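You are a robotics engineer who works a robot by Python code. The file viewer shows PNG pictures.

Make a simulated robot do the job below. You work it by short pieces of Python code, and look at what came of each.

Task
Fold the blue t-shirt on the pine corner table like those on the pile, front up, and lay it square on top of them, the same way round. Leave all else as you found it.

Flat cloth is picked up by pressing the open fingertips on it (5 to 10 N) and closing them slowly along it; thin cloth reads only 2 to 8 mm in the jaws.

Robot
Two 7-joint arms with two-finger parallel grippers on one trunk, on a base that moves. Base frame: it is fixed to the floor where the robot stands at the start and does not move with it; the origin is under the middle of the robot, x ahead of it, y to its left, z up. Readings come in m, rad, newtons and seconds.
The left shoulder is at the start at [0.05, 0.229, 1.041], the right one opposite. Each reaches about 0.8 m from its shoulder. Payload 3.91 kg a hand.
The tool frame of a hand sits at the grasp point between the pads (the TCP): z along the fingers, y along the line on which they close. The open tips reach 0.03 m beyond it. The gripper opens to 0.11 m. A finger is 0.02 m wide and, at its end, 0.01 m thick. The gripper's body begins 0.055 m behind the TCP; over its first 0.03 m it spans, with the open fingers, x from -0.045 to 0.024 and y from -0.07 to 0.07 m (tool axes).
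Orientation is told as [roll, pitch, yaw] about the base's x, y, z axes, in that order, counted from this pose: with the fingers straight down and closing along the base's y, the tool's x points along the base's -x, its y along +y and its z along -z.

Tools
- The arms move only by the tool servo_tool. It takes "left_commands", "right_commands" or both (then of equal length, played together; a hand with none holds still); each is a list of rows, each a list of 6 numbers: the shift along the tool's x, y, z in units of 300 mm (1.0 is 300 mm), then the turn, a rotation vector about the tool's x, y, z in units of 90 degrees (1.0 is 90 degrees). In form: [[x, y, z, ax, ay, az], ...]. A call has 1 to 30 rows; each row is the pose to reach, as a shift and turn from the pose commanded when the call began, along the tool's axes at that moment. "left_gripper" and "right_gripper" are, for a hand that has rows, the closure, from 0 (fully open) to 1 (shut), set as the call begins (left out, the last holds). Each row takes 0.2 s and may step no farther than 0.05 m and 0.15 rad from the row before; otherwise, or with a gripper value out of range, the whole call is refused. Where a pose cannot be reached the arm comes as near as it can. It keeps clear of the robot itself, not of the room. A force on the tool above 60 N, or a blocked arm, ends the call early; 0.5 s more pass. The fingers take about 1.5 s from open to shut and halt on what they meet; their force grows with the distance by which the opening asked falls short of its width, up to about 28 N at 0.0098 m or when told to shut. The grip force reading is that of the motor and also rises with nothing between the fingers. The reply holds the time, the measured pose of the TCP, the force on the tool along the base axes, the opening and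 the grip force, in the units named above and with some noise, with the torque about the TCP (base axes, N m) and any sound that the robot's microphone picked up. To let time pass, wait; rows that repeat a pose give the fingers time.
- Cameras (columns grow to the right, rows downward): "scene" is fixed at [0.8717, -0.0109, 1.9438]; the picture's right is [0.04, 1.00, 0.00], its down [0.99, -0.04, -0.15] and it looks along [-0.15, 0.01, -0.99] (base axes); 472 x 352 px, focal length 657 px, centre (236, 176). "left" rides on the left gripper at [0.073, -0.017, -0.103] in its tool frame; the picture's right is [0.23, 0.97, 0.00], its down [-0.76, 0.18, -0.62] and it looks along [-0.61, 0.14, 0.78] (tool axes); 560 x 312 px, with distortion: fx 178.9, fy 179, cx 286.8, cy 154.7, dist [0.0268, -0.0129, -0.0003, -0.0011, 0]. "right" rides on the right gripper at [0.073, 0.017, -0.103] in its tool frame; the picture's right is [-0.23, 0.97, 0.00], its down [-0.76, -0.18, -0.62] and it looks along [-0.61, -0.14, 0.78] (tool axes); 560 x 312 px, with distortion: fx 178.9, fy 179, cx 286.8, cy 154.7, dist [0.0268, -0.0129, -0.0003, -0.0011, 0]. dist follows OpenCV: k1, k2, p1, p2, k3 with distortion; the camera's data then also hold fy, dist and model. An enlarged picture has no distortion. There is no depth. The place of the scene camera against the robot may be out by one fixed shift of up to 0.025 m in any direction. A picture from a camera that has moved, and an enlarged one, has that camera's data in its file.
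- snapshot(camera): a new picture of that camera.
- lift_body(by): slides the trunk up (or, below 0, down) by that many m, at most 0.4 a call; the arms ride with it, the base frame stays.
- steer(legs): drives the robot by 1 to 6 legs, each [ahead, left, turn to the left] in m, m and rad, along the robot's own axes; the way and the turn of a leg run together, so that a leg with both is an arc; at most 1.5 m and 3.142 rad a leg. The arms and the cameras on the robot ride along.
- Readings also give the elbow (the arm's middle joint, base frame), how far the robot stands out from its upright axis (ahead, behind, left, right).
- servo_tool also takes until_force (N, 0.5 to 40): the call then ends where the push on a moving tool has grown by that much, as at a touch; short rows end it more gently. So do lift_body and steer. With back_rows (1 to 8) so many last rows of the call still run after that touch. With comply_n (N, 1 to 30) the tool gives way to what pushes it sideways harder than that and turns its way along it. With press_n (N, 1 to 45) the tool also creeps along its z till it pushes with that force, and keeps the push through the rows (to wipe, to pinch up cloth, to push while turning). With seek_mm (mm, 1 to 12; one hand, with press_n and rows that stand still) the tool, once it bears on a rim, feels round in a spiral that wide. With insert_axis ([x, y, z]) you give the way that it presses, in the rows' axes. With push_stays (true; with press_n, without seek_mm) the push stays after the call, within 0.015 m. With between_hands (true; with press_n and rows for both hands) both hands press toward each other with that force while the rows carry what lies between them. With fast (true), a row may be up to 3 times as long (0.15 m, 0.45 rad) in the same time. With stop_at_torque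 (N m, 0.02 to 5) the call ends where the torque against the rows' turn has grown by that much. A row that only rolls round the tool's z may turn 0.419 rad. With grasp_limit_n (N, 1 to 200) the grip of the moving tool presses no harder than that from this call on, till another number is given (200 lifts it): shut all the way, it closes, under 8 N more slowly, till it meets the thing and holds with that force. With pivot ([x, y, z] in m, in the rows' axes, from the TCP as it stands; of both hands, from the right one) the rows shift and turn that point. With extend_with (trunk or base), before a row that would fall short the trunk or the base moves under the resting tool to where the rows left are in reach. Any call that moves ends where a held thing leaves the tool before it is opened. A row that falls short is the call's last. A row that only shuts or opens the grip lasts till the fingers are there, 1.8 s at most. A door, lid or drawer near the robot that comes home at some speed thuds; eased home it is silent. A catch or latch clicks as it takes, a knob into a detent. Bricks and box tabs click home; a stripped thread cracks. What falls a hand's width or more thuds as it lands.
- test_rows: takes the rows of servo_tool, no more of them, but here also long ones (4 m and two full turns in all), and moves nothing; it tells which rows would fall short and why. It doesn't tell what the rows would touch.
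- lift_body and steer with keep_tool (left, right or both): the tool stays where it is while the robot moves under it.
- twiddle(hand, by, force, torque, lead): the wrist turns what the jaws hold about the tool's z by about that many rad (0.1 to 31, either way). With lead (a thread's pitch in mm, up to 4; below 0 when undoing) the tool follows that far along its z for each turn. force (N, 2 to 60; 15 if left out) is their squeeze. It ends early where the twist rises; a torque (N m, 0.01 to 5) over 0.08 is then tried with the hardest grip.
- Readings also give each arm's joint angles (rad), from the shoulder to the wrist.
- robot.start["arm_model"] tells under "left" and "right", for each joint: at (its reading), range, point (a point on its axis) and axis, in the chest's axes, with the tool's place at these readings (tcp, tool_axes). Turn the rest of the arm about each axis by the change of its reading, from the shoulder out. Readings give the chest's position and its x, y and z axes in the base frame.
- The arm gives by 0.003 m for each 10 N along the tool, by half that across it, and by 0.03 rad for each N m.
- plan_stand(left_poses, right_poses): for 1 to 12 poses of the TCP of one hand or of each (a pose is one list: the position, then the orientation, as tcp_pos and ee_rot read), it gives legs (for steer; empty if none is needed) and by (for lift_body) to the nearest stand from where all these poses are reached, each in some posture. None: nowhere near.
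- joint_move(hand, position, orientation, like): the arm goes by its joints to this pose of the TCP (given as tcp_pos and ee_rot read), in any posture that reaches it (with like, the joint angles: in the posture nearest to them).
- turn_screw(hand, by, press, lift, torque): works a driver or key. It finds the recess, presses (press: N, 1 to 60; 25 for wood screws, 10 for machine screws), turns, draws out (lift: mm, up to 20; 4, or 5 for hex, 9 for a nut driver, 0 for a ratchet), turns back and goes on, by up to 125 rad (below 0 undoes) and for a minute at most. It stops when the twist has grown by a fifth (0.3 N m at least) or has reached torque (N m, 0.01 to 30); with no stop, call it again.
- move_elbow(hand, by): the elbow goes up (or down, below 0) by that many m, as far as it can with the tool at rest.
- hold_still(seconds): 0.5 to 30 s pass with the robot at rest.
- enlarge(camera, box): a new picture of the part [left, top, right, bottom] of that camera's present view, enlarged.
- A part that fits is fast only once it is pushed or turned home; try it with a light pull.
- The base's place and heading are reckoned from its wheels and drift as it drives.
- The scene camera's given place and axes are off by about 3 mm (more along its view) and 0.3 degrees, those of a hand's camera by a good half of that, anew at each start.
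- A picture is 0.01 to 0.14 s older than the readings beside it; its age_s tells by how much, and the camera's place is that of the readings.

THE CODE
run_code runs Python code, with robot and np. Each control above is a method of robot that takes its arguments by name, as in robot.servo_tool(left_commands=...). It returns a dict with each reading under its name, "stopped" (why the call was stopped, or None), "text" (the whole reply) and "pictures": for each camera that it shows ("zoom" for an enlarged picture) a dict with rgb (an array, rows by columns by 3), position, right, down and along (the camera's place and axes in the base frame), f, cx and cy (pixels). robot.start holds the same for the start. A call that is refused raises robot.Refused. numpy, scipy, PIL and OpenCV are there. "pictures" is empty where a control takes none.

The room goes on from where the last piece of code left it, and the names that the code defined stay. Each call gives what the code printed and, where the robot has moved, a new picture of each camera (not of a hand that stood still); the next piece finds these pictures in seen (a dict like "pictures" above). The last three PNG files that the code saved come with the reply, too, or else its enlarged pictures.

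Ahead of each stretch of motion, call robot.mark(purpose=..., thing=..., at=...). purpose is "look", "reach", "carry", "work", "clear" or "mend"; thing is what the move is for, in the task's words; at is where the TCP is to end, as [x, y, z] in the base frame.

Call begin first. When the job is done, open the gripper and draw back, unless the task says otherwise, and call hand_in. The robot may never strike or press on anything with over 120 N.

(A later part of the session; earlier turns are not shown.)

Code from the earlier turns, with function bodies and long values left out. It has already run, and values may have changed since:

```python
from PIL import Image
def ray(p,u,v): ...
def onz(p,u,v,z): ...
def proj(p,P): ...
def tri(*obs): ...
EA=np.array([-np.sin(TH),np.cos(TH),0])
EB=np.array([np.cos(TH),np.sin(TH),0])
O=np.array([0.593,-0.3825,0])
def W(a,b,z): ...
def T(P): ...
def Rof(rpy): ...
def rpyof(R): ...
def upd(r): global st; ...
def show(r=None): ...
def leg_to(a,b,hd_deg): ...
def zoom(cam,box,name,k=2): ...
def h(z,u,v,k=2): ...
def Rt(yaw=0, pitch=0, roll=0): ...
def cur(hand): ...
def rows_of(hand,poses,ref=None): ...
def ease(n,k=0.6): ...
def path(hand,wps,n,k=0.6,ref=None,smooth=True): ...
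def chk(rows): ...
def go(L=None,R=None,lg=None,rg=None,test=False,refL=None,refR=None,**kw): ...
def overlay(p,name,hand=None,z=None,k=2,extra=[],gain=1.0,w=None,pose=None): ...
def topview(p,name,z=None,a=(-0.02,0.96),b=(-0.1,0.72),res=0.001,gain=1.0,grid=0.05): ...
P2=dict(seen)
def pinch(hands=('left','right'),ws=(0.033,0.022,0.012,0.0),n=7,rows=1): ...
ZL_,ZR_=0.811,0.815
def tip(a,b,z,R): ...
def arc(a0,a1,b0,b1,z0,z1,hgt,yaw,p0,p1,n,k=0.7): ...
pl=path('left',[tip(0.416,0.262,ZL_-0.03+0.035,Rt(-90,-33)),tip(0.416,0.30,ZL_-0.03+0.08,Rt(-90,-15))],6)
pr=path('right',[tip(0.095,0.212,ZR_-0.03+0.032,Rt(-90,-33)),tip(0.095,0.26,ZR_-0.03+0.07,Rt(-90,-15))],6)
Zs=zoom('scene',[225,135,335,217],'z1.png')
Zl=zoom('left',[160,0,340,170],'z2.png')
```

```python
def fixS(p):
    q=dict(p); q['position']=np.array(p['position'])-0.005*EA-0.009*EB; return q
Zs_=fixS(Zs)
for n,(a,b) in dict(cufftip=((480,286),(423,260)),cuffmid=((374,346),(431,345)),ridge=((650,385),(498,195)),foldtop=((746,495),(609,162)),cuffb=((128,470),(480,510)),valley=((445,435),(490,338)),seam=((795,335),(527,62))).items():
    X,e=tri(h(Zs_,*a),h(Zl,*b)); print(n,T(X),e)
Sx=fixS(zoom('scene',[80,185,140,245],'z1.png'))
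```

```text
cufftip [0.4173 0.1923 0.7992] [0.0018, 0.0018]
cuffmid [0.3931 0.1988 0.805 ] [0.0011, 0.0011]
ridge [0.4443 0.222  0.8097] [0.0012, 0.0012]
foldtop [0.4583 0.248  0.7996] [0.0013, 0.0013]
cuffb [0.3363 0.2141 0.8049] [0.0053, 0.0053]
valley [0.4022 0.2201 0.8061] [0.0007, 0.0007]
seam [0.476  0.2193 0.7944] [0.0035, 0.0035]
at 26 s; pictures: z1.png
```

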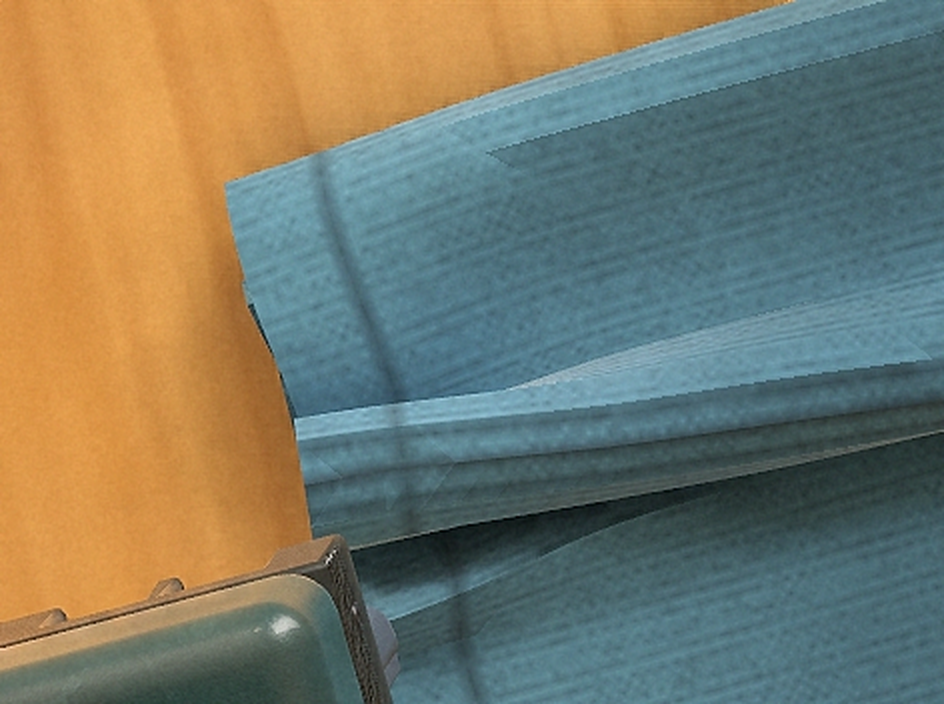

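```python
robot.mark(purpose='mend',thing='smooth the turned-in sleeve and side of the blue t-shirt',at=list(W(0.41,0.33,0.82)))
pl=path('left',[(W(0.412,0.21,0.875),Rt(-90,0)),(W(0.408,0.150,0.850),Rt(-90,5)),(W(0.408,0.143,0.824),Rt(-90,5))],8)
pr=path('right',[(W(0.098,0.20,0.872),Rt(-90,0)),(W(0.10,0.150,0.850),Rt(-90,5)),(W(0.10,0.143,0.829),Rt(-90,5))],8)
r=go(pl,pr,lg=0.03,rg=0.03); show()
zoom('left',[200,40,400,170],'z2.png'); zoom('right',[190,50,370,160],'z3.png')
pl=path('left',[(W(0.408,0.23,0.823),Rt(-90,3))],7,k=0.3)
pr=path('right',[(W(0.10,0.205,0.828),Rt(-90,3))],7,k=0.3)
r=go(pl,pr); show()
topview(robot.snapshot(camera='scene')['pictures']['scene'],'z1.png',gain=1.2,a=(-0.05,0.7),b=(-0.05,0.55),res=0.0007);
```

```text
t=28.0 stopped=None
left: T=[0.4075 0.1429 0.8243] rot=[0.087, -0.002, -1.344] F=[0.1, 0.1, -0.1] w=0.0296 g=0.1 q=[1.709, 0.709, -1.813, 2.135, 1.491, -1.372, -0.141] elb=[0.6959 0.0613 1.0679]
right: T=[0.1003 0.142  0.829 ] rot=[0.086, -0.004, -1.342] F=[0.1, 0.1, -0.4] w=0.0303 g=0.1 q=[1.85, 0.86, -1.963, 2.18, -1.607, 1.3, -0.274] elb=[-0.1717  0.0214  1.0911]
base [ 0.279  -0.2344] hd=-0.3 chest z=1.0392 out=[0.43, 0.3, 0.48, 0.52]
t=29.9 stopped=None
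left: T=[0.4086 0.2301 0.8229] rot=[0.051, -0.004, -1.344] F=[0.4, -0.1, 0.0] w=0.0296 g=0.0 q=[1.686, 0.606, -1.803, 1.759, 1.588, -1.367, -0.422] elb=[0.6688 0.0796 1.065 ]
right: T=[0.1003 0.2057 0.8287] rot=[0.056, 0.005, -1.342] F=[-0.3, -0.3, 0.1] w=0.0303 g=0.0 q=[1.819, 0.764, -1.948, 1.906, -1.515, 1.292, -0.466] elb=[-0.1503  0.0431  1.0901]
base [ 0.279  -0.2345] hd=-0.3 chest z=1.039 out=[0.52, 0.3, 0.46, 0.5]
at 30 s; pictures: scene, right, left, z2.png, z3.png, z1.png
```

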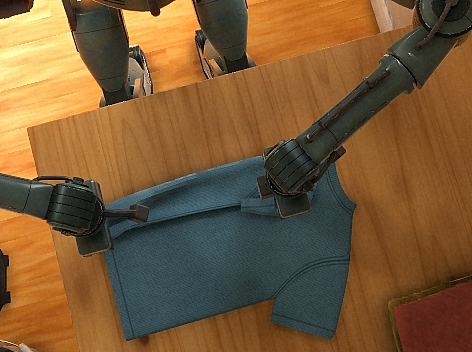

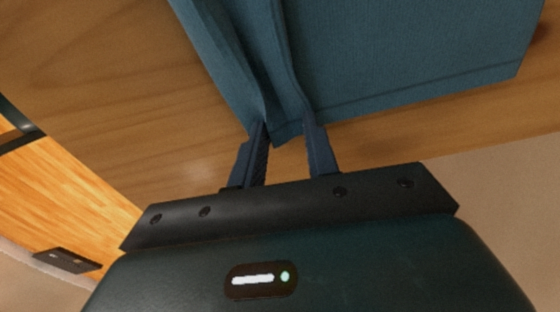

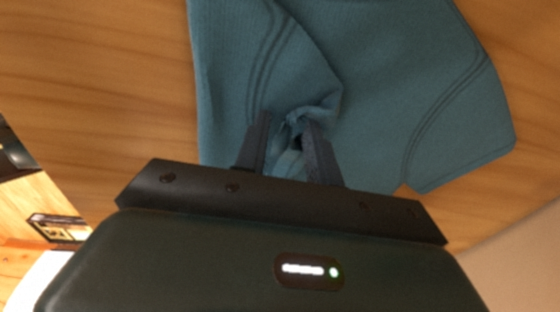

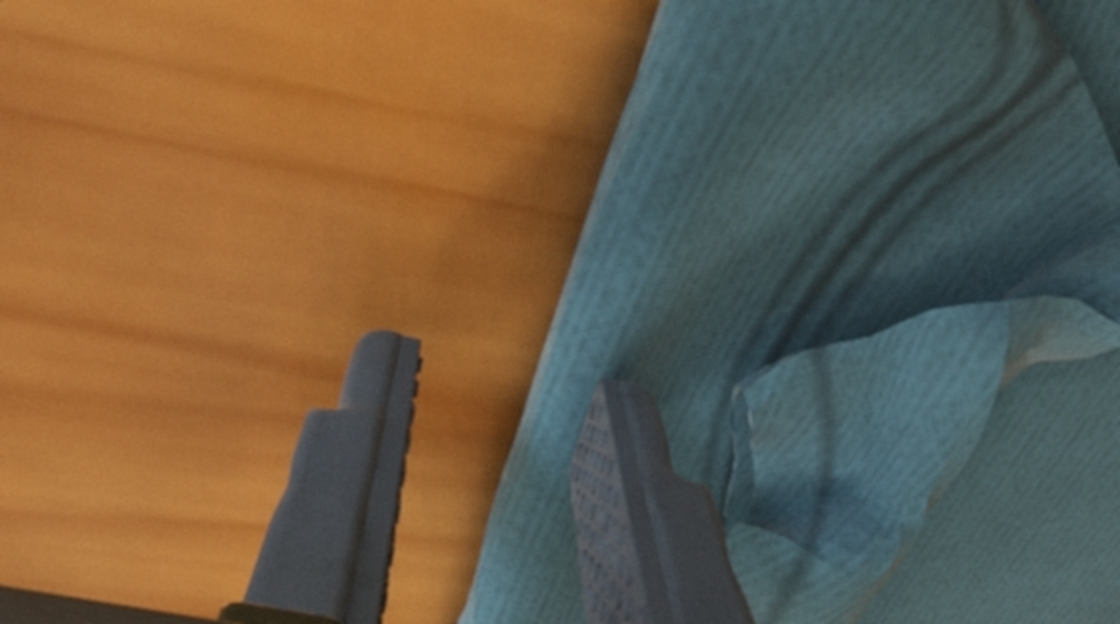

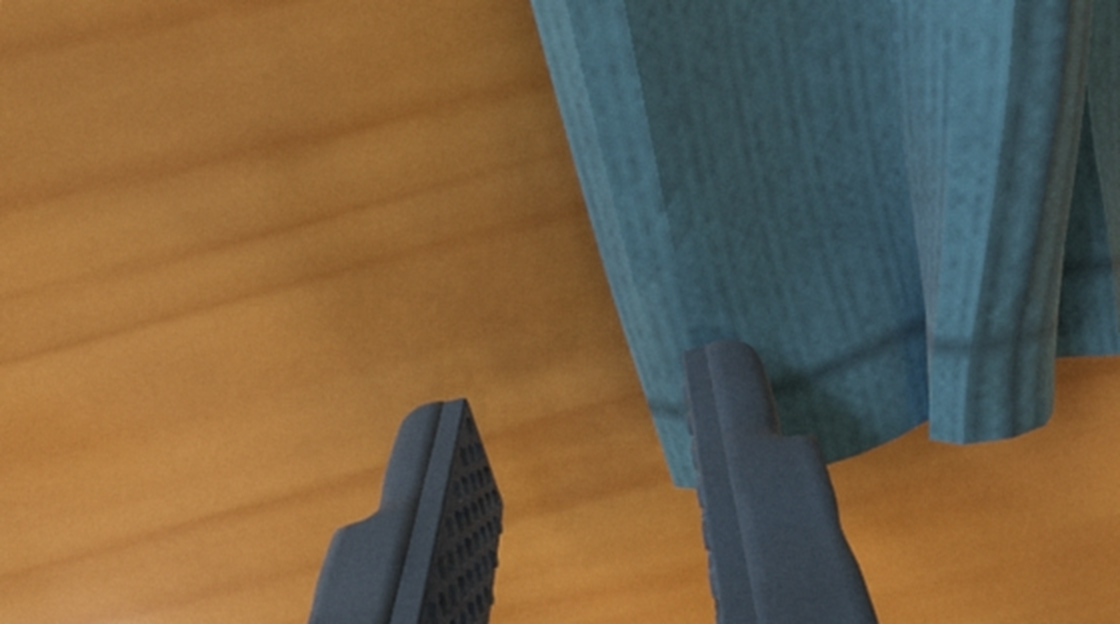

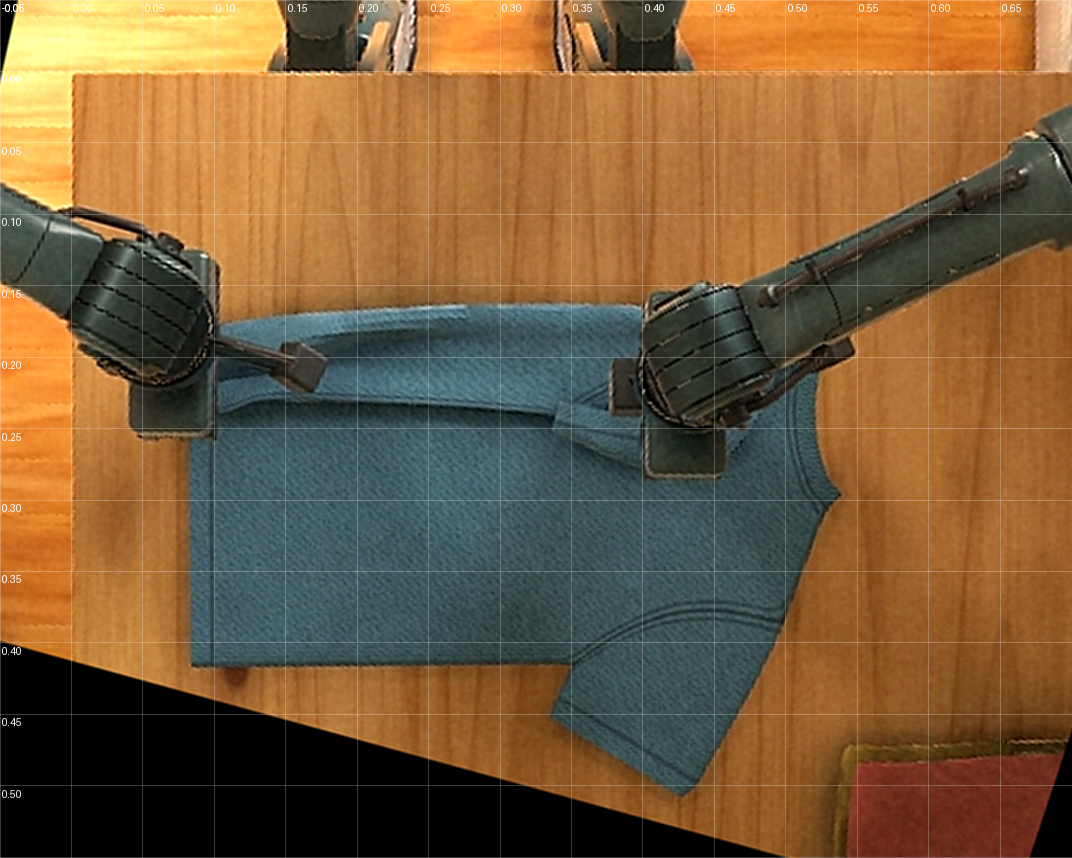

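```python
Zl=zoom('left',[180,20,400,180],'z2.png'); Zr=zoom('right',[180,40,380,170],'z3.png'); Zs=zoom('scene',[70,150,210,255],'z1.png')
```

```text
at 30 s; pictures: z2.png, z3.png, z1.png
```

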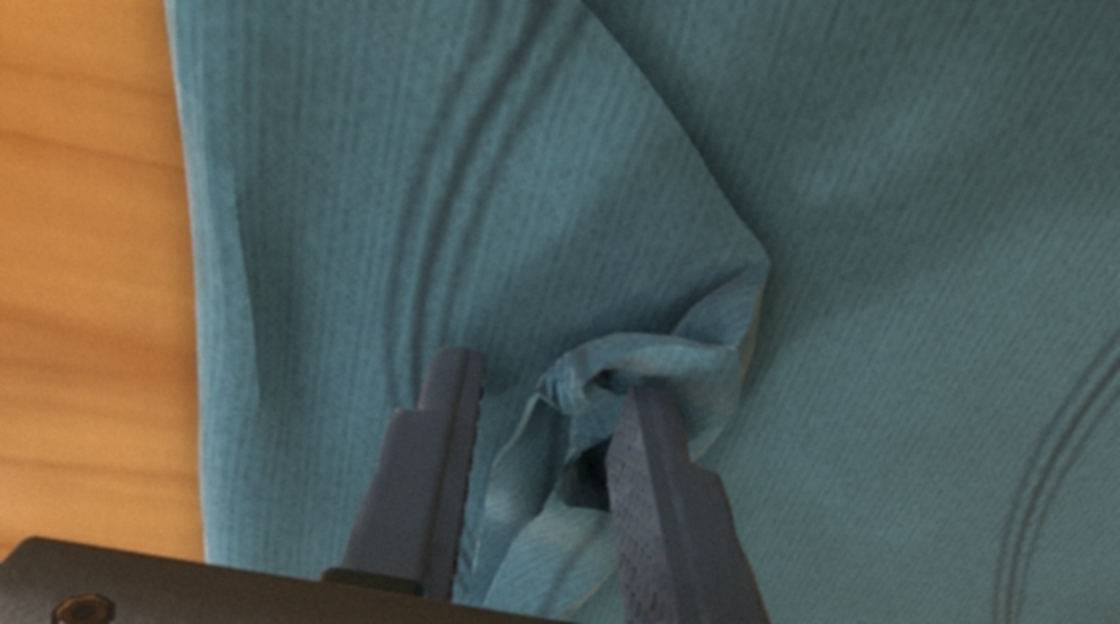

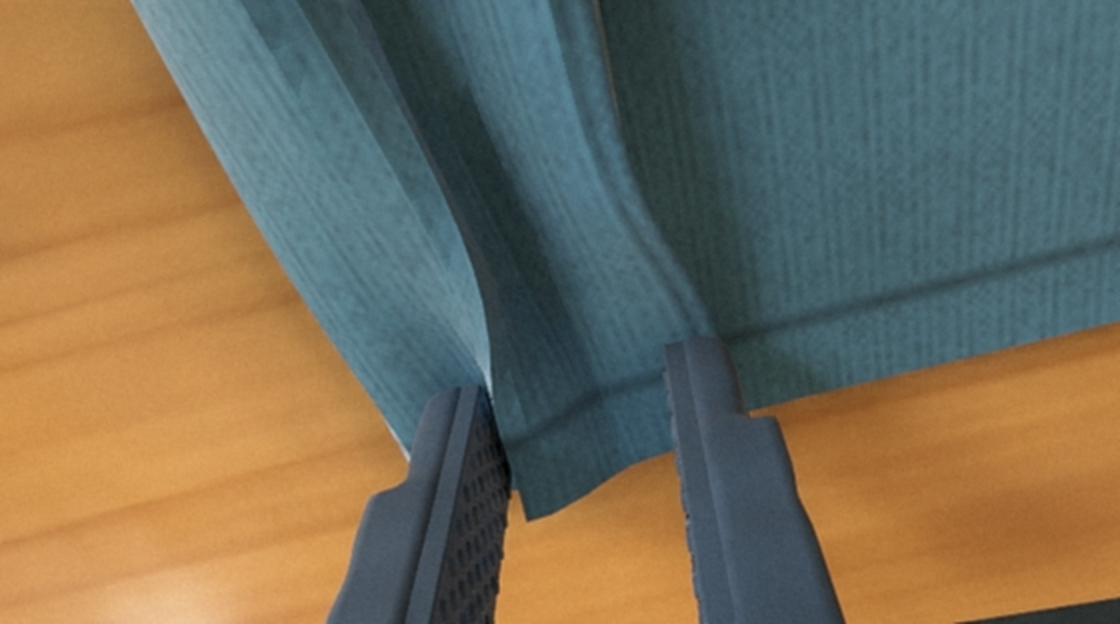

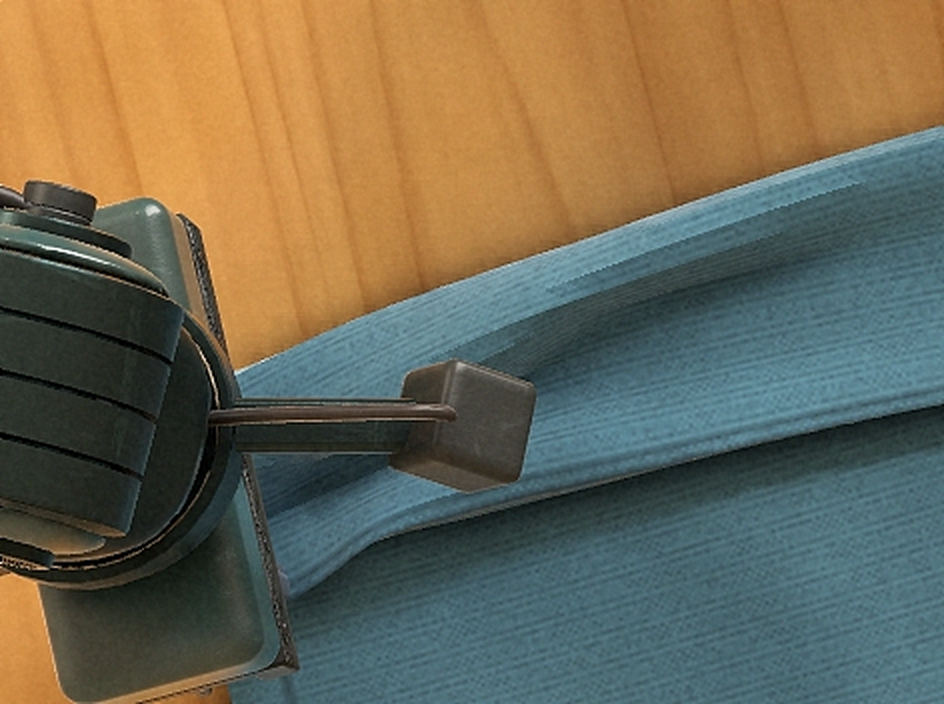

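```python
r=go([cur('left')],None,lg=0.0); show()
pl=path('left',[(W(0.410,0.255,0.845),Rt(-90,-3)),(W(0.412,0.285,0.835),Rt(-90,-12))],8,k=0.5)
pr=path('right',[(W(0.098,0.185,0.826),Rt(-90,0)),(W(0.098,0.146,0.826),Rt(-90,0))],8,k=0.5)
r=go(pl,pr); show()
Zl=zoom('left',[180,0,400,180],'z2.png'); Zr=zoom('right',[180,40,380,170],'z3.png')
topview(fixS(robot.snapshot(camera='scene')['pictures']['scene']),'z1.png',gain=1.2,a=(-0.05,0.7),b=(-0.05,0.55),res=0.0007,z=0.783);
```

```text
t=30.8 stopped=None
left: T=[0.4084 0.2301 0.8229] rot=[0.051, -0.004, -1.344] F=[0.4, 0.0, 0.1] w=0.0019 g=27.6 q=[1.688, 0.604, -1.803, 1.761, 1.588, -1.367, -0.422] elb=[0.6688 0.0796 1.065 ]
right: T=[0.1    0.2057 0.8287] rot=[0.056, 0.005, -1.342] F=[-0.5, -0.2, 0.3] w=0.0303 g=0.1 q=[1.819, 0.766, -1.948, 1.908, -1.515, 1.293, -0.466] elb=[-0.1503  0.0431  1.0901]
base [ 0.279  -0.2344] hd=-0.3 chest z=1.0389 out=[0.52, 0.3, 0.46, 0.5]
t=32.8 stopped=None
left: T=[0.4122 0.285  0.8352] rot=[-0.204, 0.002, -1.339] F=[-0.2, -0.1, 0.1] w=0.0019 g=28.1 q=[1.637, 0.415, -1.744, 1.243, 1.824, -1.593, -0.756] elb=[0.6169 0.1055 1.0552]
right: T=[0.0978 0.1461 0.8262] rot=[0.0, -0.005, -1.342] F=[0.4, 0.1, 0.0] w=0.0303 g=0.0 q=[1.831, 0.843, -1.951, 2.105, -1.517, 1.33, -0.349] elb=[-0.1679  0.0266  1.088 ]
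base [ 0.279  -0.2345] hd=-0.3 chest z=1.0389 out=[0.61, 0.3, 0.4, 0.52]
at 33 s; pictures: scene, right, left, z2.png, z3.png, z1.png
```

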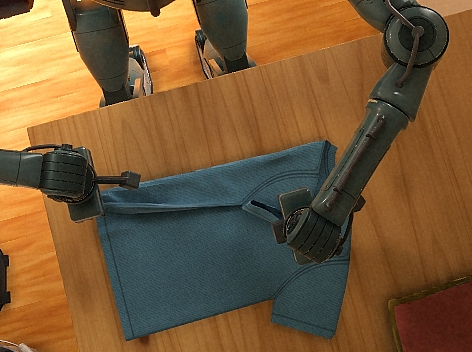

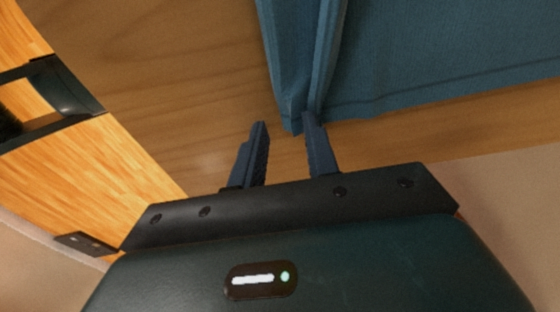

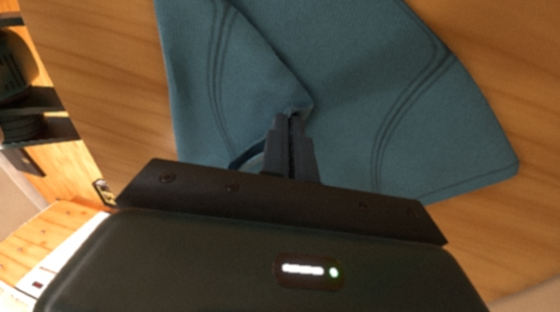

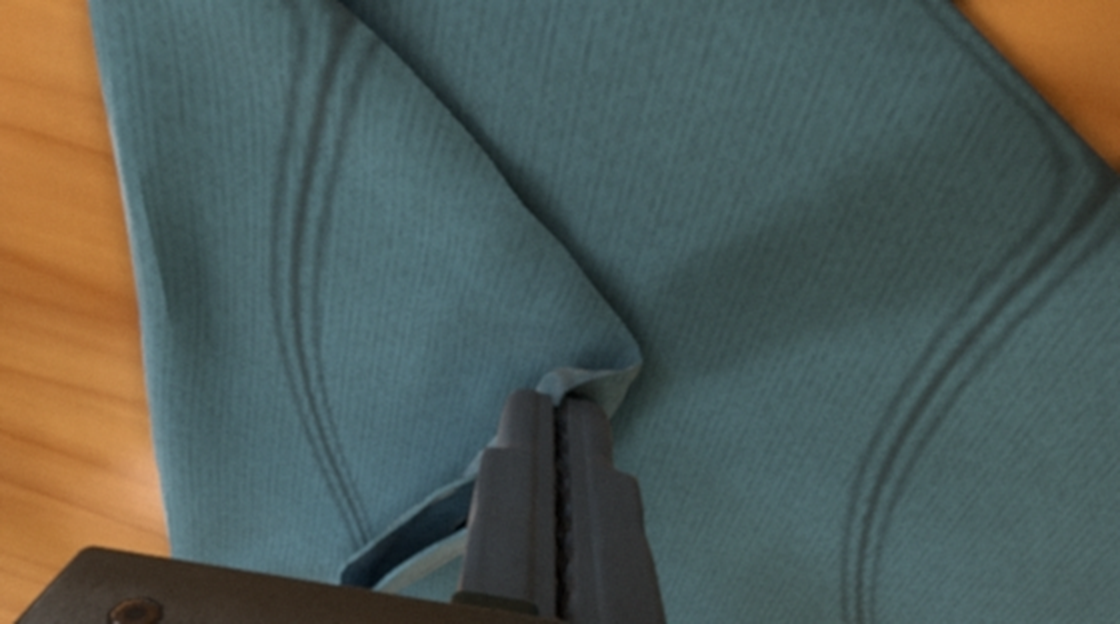

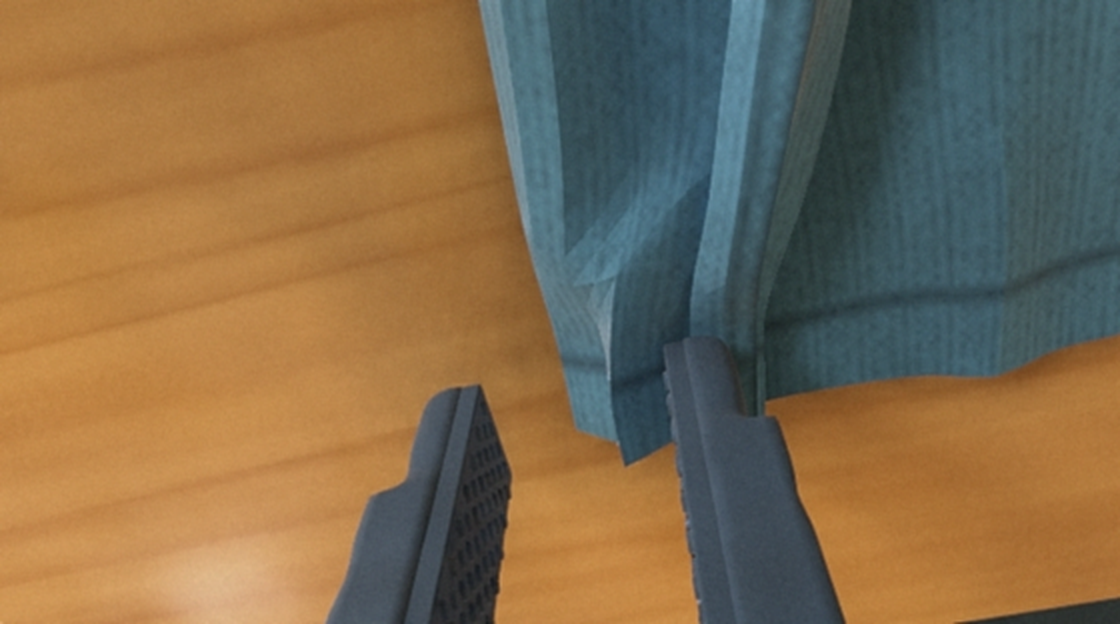

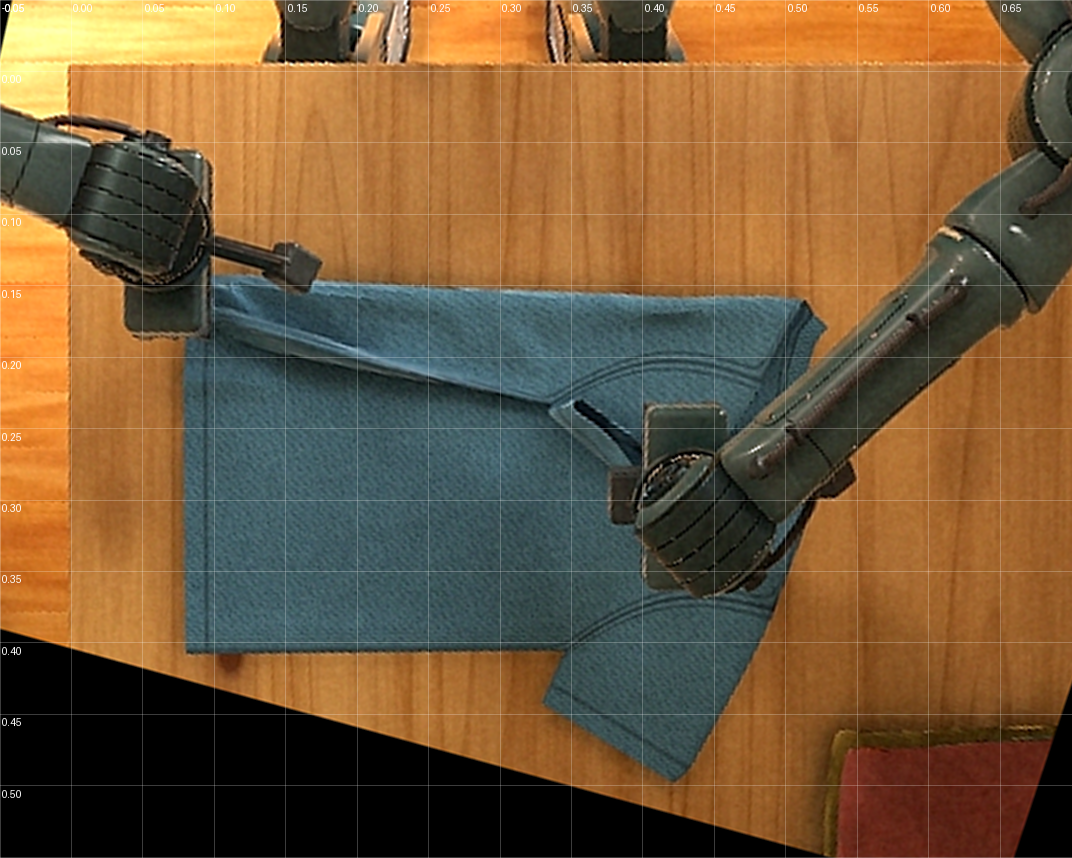

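```python
pl=path('left',[tip(0.415,0.306,0.797,Rt(-90,-25))],6,k=0.5)
pr=path('right',[(W(0.098,0.170,0.826),Rt(-90,0))],6,k=0.5)
r=go(pl,pr,rg=0.09); show()
Zl=zoom('left',[180,0,400,180],'z2.png'); Zr=zoom('right',[180,40,420,170],'z3.png')
def tv(name='z1.png',z=0.783,a=(-0.05,0.7),b=(-0.05,0.55),res=0.0007):
    return topview(fixS(robot.snapshot(camera='scene')['pictures']['scene']),name,gain=1.2,a=a,b=b,res=res,z=z)
tv();
```

```text
t=35.0 stopped=None
left: T=[0.4151 0.3186 0.8239] rot=[-0.442, -0.002, -1.343] F=[-0.3, 0.0, -0.1] w=0.0019 g=28.3 q=[1.546, 0.133, -1.738, 0.595, 1.901, -1.85, -1.094] elb=[0.5302 0.1235 1.0282]
right: T=[0.098  0.1699 0.8255] rot=[0.002, 0.004, -1.344] F=[-0.1, 0.0, 0.4] w=0.0903 g=0.1 q=[1.81, 0.815, -1.937, 2.011, -1.501, 1.326, -0.414] elb=[-0.1613  0.0341  1.0859]
base [ 0.279  -0.2344] hd=-0.3 chest z=1.0389 out=[0.69, 0.3, 0.32, 0.51]
at 35 s; pictures: scene, right, left, z2.png, z3.png, z1.png
```

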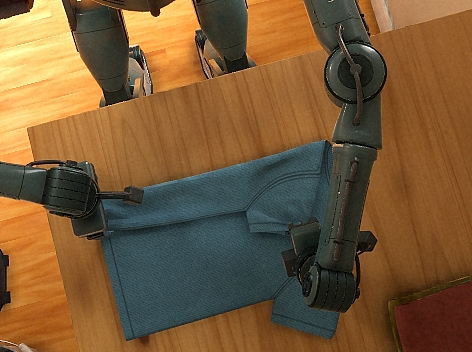

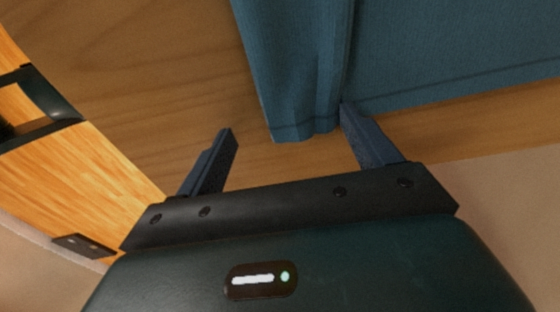

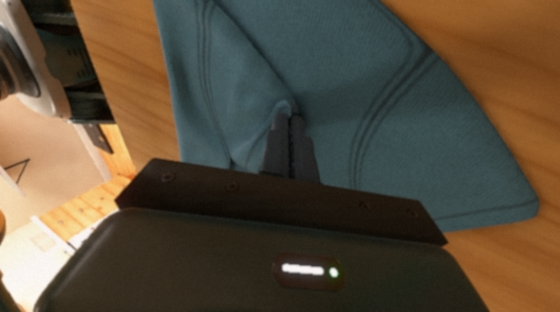

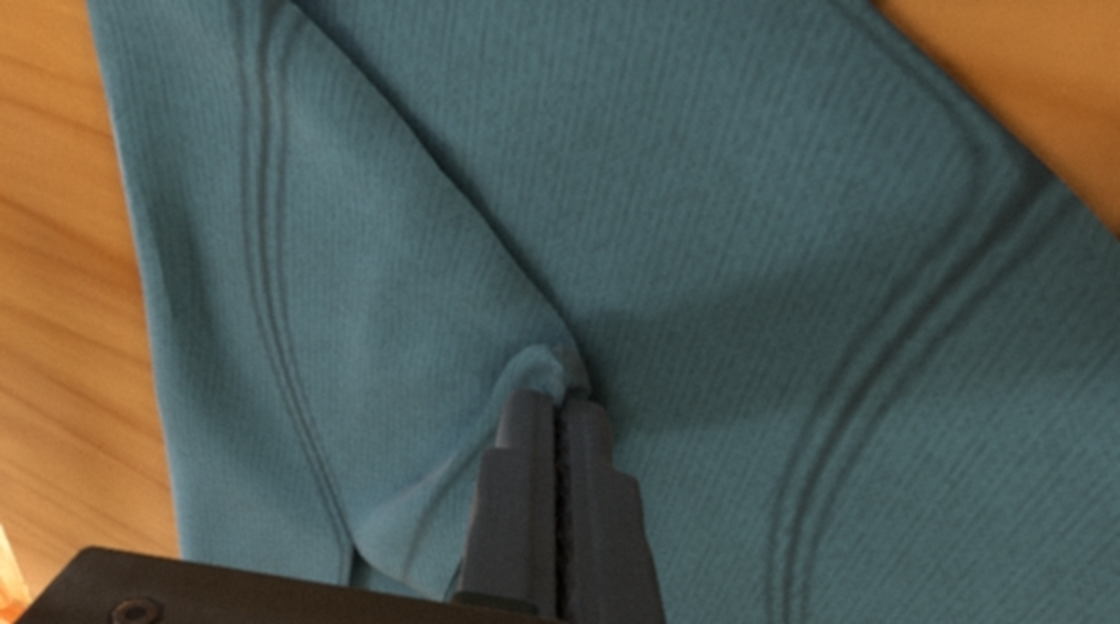

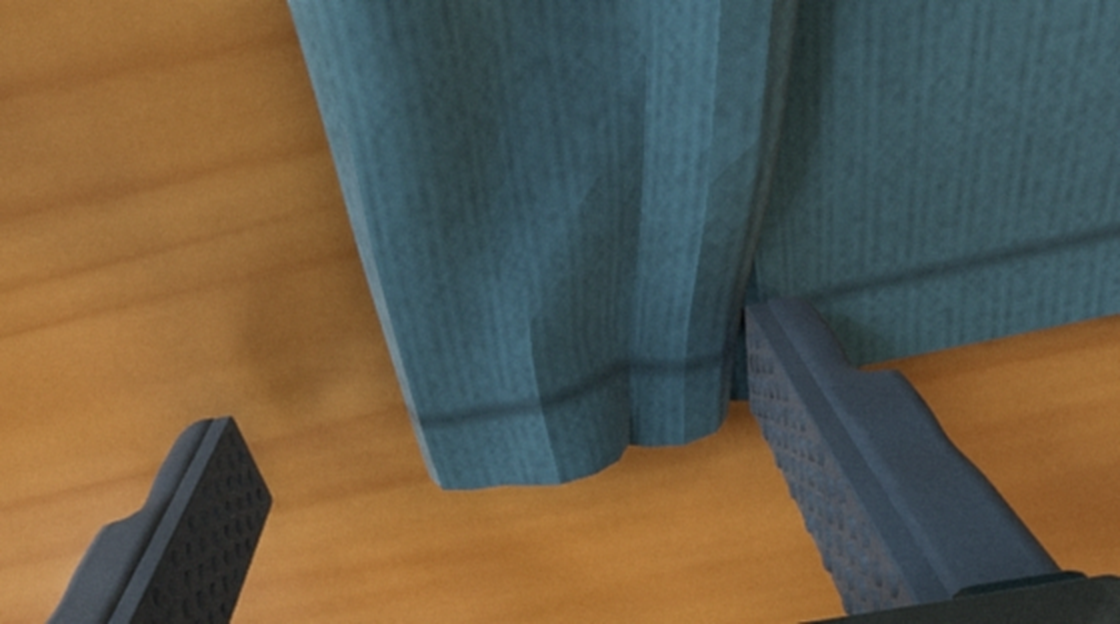

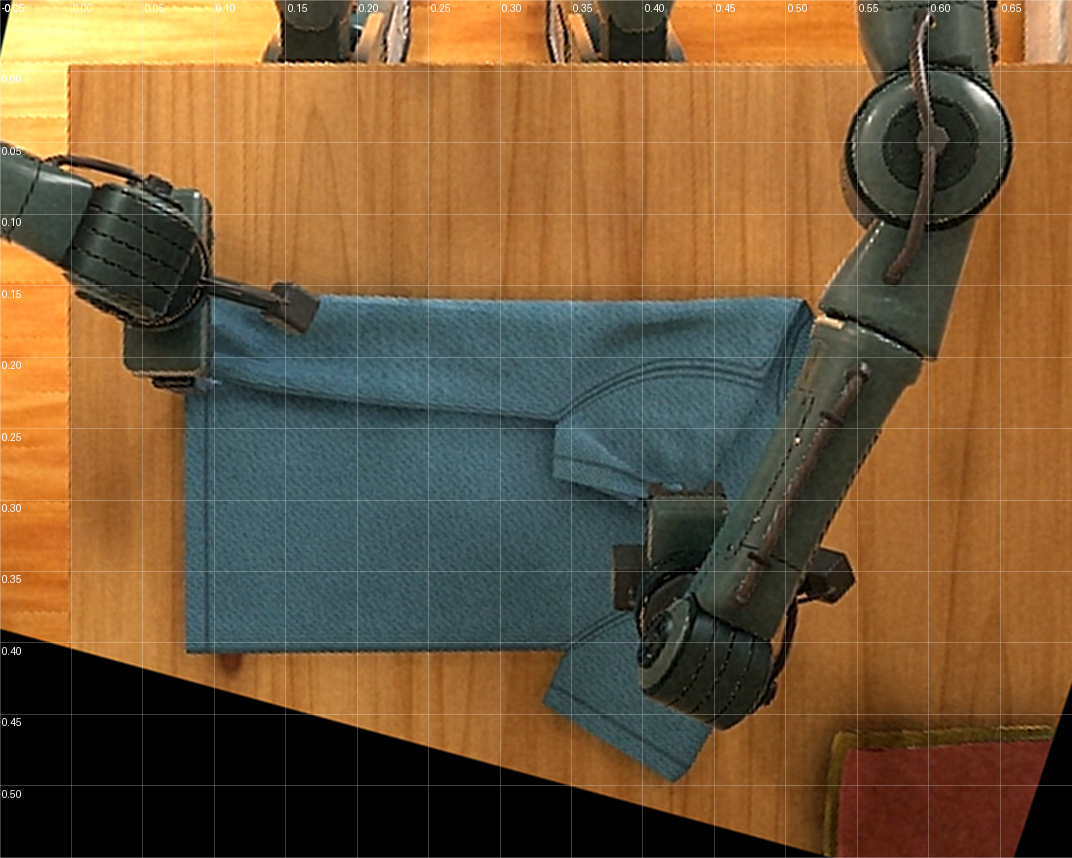

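```python
Pk={c:robot.snapshot(camera=c)['pictures'][c] for c in('left','right')}
robot.mark(purpose='clear',thing='near sleeve of the blue t-shirt',at=list(W(0.415,0.385,0.87)))
r=go(path('left',[tip(0.415,0.298,0.796,Rt(-90,-25))],2),None)
r=go([cur('left')],None,lg=0.022)
pl=path('left',[tip(0.415,0.322,0.812,Rt(-90,-20)),(W(0.415,0.385,0.87),Rt(-90,0))],8)
pr=path('right',[(W(0.098,0.185,0.865),Rt(-90,0)),(W(0.097,0.30,0.87),Rt(-90,0))],8)
r=go(pl,pr,rg=0.09); show()
def sidegrid(p,name,a0):
    ex=[]
    for b in np.arange(-0.3,0.01,0.05): ex.append([W(a0,b,z) for z in np.linspace(0.5,1.0,11)])
    for z in np.arange(0.5,1.01,0.1): ex.append([W(a0,b,z) for b in np.linspace(-0.3,0,7)])
    overlay(p,name,extra=ex,gain=1.3)
sidegrid(Pk['left'],'z2.png',0.279); sidegrid(P2['left'],'z3.png',0.279)
tv();
```

```text
t=38.6 stopped=None
left: T=[0.4152 0.3846 0.8701] rot=[0.003, -0.007, -1.344] F=[-0.2, 0.1, -0.3] w=0.0218 g=0.1 q=[1.676, 0.225, -1.756, 0.796, 1.761, -1.522, -1.012] elb=[0.5588 0.1199 1.069 ]
right: T=[0.0973 0.3003 0.8694] rot=[-0.01, 0.0, -1.342] F=[-0.1, 0.0, 0.1] w=0.0903 g=0.1 q=[1.789, 0.571, -1.855, 1.403, -1.353, 1.45, -0.782] elb=[-0.1008  0.0782  1.094 ]
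base [ 0.279  -0.2344] hd=-0.3 chest z=1.0405 out=[0.68, 0.3, 0.35, 0.45]
at 39 s; pictures: scene, right, left, z2.png, z3.png, z1.png
```

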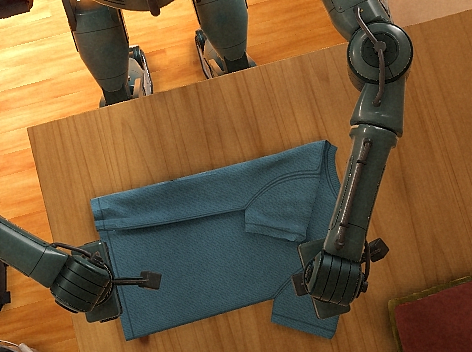

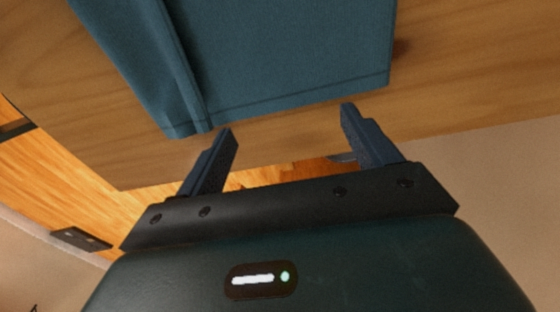

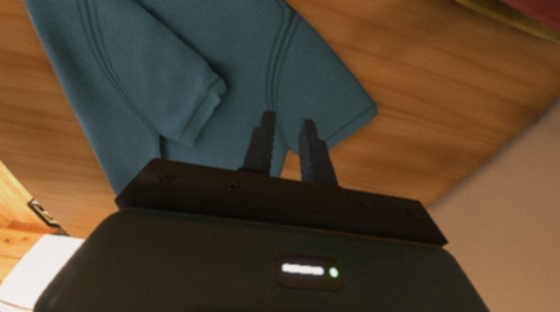

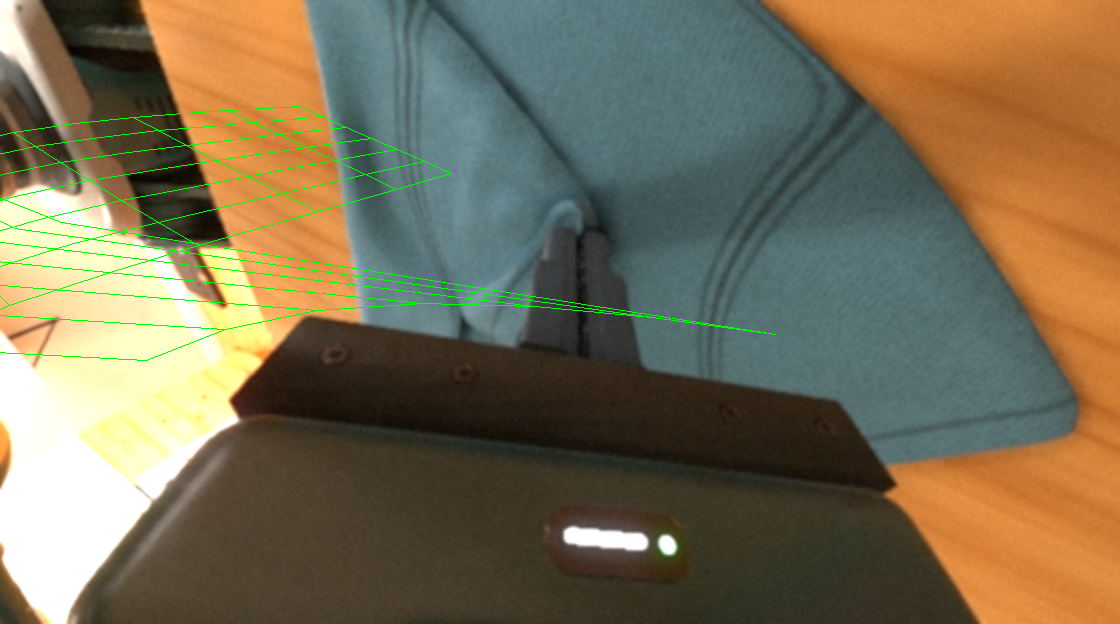

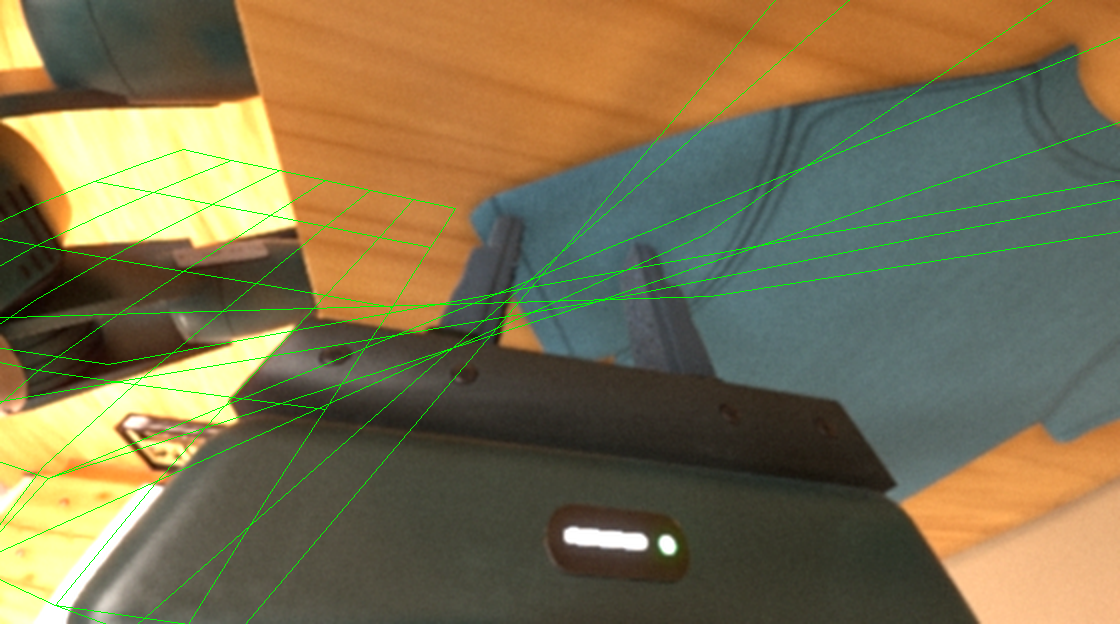

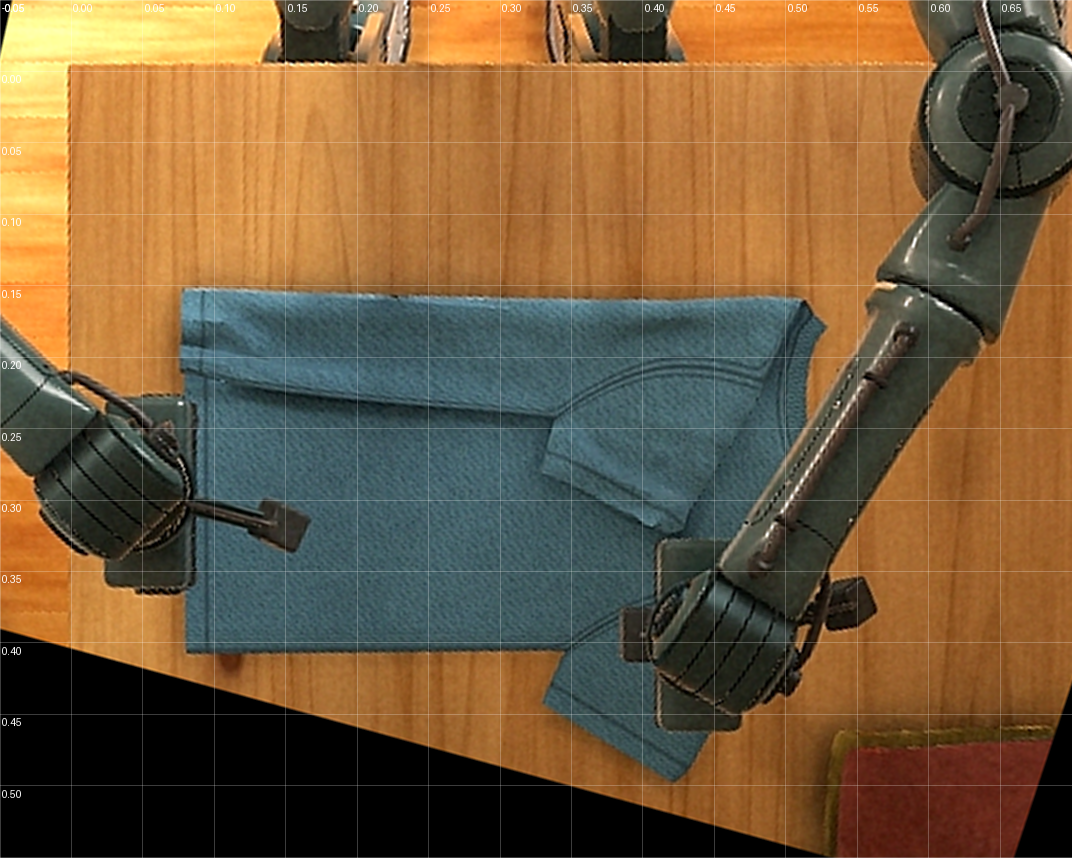

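```python
def ona(p,u,v,a0):
    o,d=ray(p,u,v); t=(a0-(o-O)@EA)/(d@EA); return T(o+t*d)
for u,v in [(90,105),(60,60),(110,200),(135,235),(82,192),(45,140),(20,195),(0,200)]:
    print((u,v),[ona(Pk['left'],u/2,v/2,a0)[1:] for a0 in (0.18,0.279,0.38)])
print('P2',ona(P2['left'],35,107,0.279),ona(P2['left'],12,205,0.17),ona(P2['left'],100,160,0.15))
Image.fromarray(Pk['left']['rgb'][:200,:160]).resize((800,1000),Image.LANCZOS).save('z2.png')
```

```text
(90, 105) [array([-0.6916,  0.6154]), array([-0.3559,  0.7149]), array([-0.0135,  0.8165])]
(60, 60) [array([-1.013 ,  0.5373]), array([-0.5735,  0.6621]), array([-0.1251,  0.7894])]
(110, 200) [array([-0.3206,  0.7489]), array([-0.1048,  0.8053]), array([0.1154, 0.8629])]
(135, 235) [array([-0.2234,  0.77  ]), array([-0.039 ,  0.8196]), array([0.1492, 0.8702])]
(82, 192) [array([-0.3576,  0.7598]), array([-0.1298,  0.8127]), array([0.1025, 0.8667])]
(45, 140) [array([-0.5525,  0.7237]), array([-0.2618,  0.7882]), array([0.0349, 0.8541])]
(20, 195) [array([-0.3853,  0.8066]), array([-0.1486,  0.8444]), array([0.0929, 0.8829])]
(0, 200) [array([-0.3846,  0.825 ]), array([-0.1481,  0.8568]), array([0.0932, 0.8893])]
P2 [ 0.279  -0.2679  0.6558] [ 0.17   -0.2555  0.7685] [ 0.15   -0.2332  0.6319]
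at 39 s; pictures: z2.png
```

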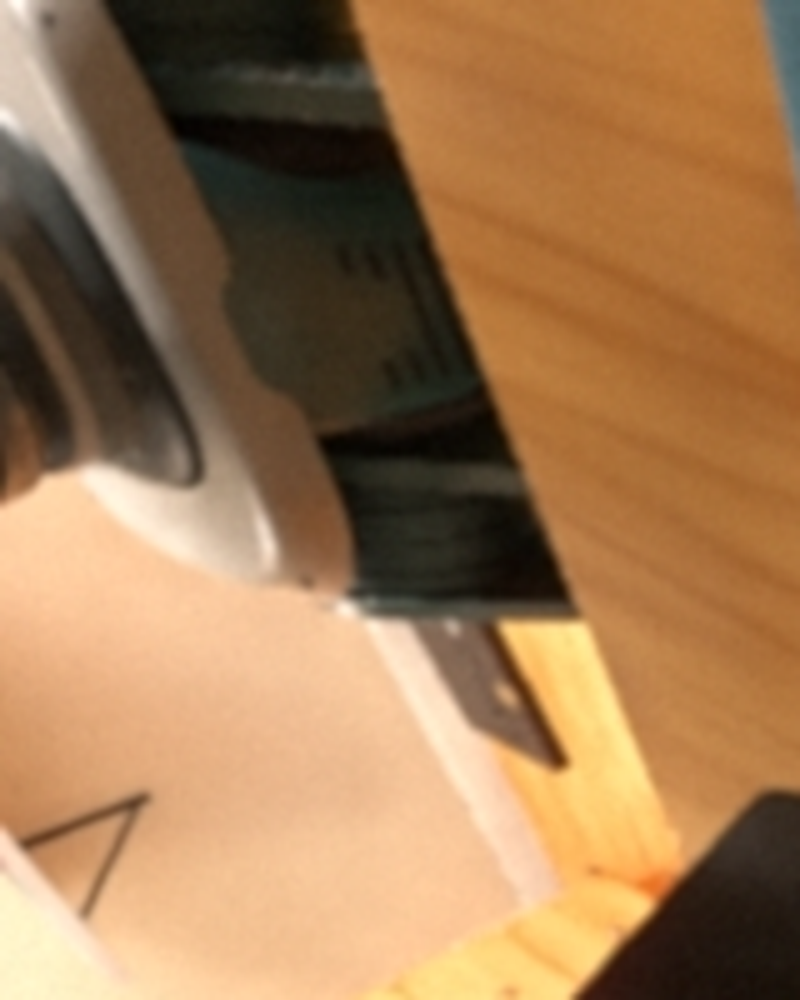

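```python
robot.mark(purpose='reach',thing='far sleeve and hem corner of the blue t-shirt',at=list(W(0.413,0.470,0.811)))
r=upd(robot.steer(legs=[[0.085,0,0]])); show()
pl=path('left',[(W(0.413,0.469,0.826),Rt(-90))],4)
pr=path('right',[(W(0.097,0.384,0.830),Rt(-90))],4)
r=go(pl,pr,lg=0.032,rg=0.032); show()
zr=robot.enlarge(camera='right',box=[200,70,380,170])['pictures']['zoom']; overlay(zr,'z1.png','right')
zl=robot.enlarge(camera='left',box=[200,60,400,180])['pictures']['zoom']; overlay(zl,'z2.png','left')
```

```text
t=39.9 stopped=None
left: T=[0.4146 0.469  0.8698] rot=[0.002, -0.007, -1.344] F=[0.1, 0.0, -0.4] w=0.0218 g=0.0 q=[1.676, 0.225, -1.756, 0.796, 1.761, -1.522, -1.012] elb=[0.5589 0.204  1.069 ]
right: T=[0.0963 0.3846 0.8694] rot=[-0.009, 0.0, -1.342] F=[-0.1, 0.0, -0.1] w=0.0903 g=0.1 q=[1.791, 0.572, -1.855, 1.407, -1.356, 1.447, -0.78] elb=[-0.1019  0.162   1.094 ]
base [ 0.2807 -0.1542] hd=-0.0 chest z=1.0404 out=[0.68, 0.3, 0.35, 0.45]
t=41.1 stopped=None
left: T=[0.4133 0.469  0.826 ] rot=[0.003, 0.002, -1.342] F=[0.1, -0.2, -0.2] w=0.0318 g=0.0 q=[1.6, 0.22, -1.761, 0.796, 1.717, -1.457, -1.004] elb=[0.5562 0.2052 1.046 ]
right: T=[0.0971 0.3841 0.8297] rot=[0.0, -0.003, -1.344] F=[0.0, -0.3, -0.3] w=0.0318 g=0.1 q=[1.724, 0.572, -1.878, 1.417, -1.408, 1.374, -0.763] elb=[-0.1019  0.1663  1.0759]
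base [ 0.2806 -0.1537] hd=-0.0 chest z=1.0404 out=[0.68, 0.3, 0.34, 0.45]
at 41 s; pictures: scene, right, left, z1.png, z2.png
```

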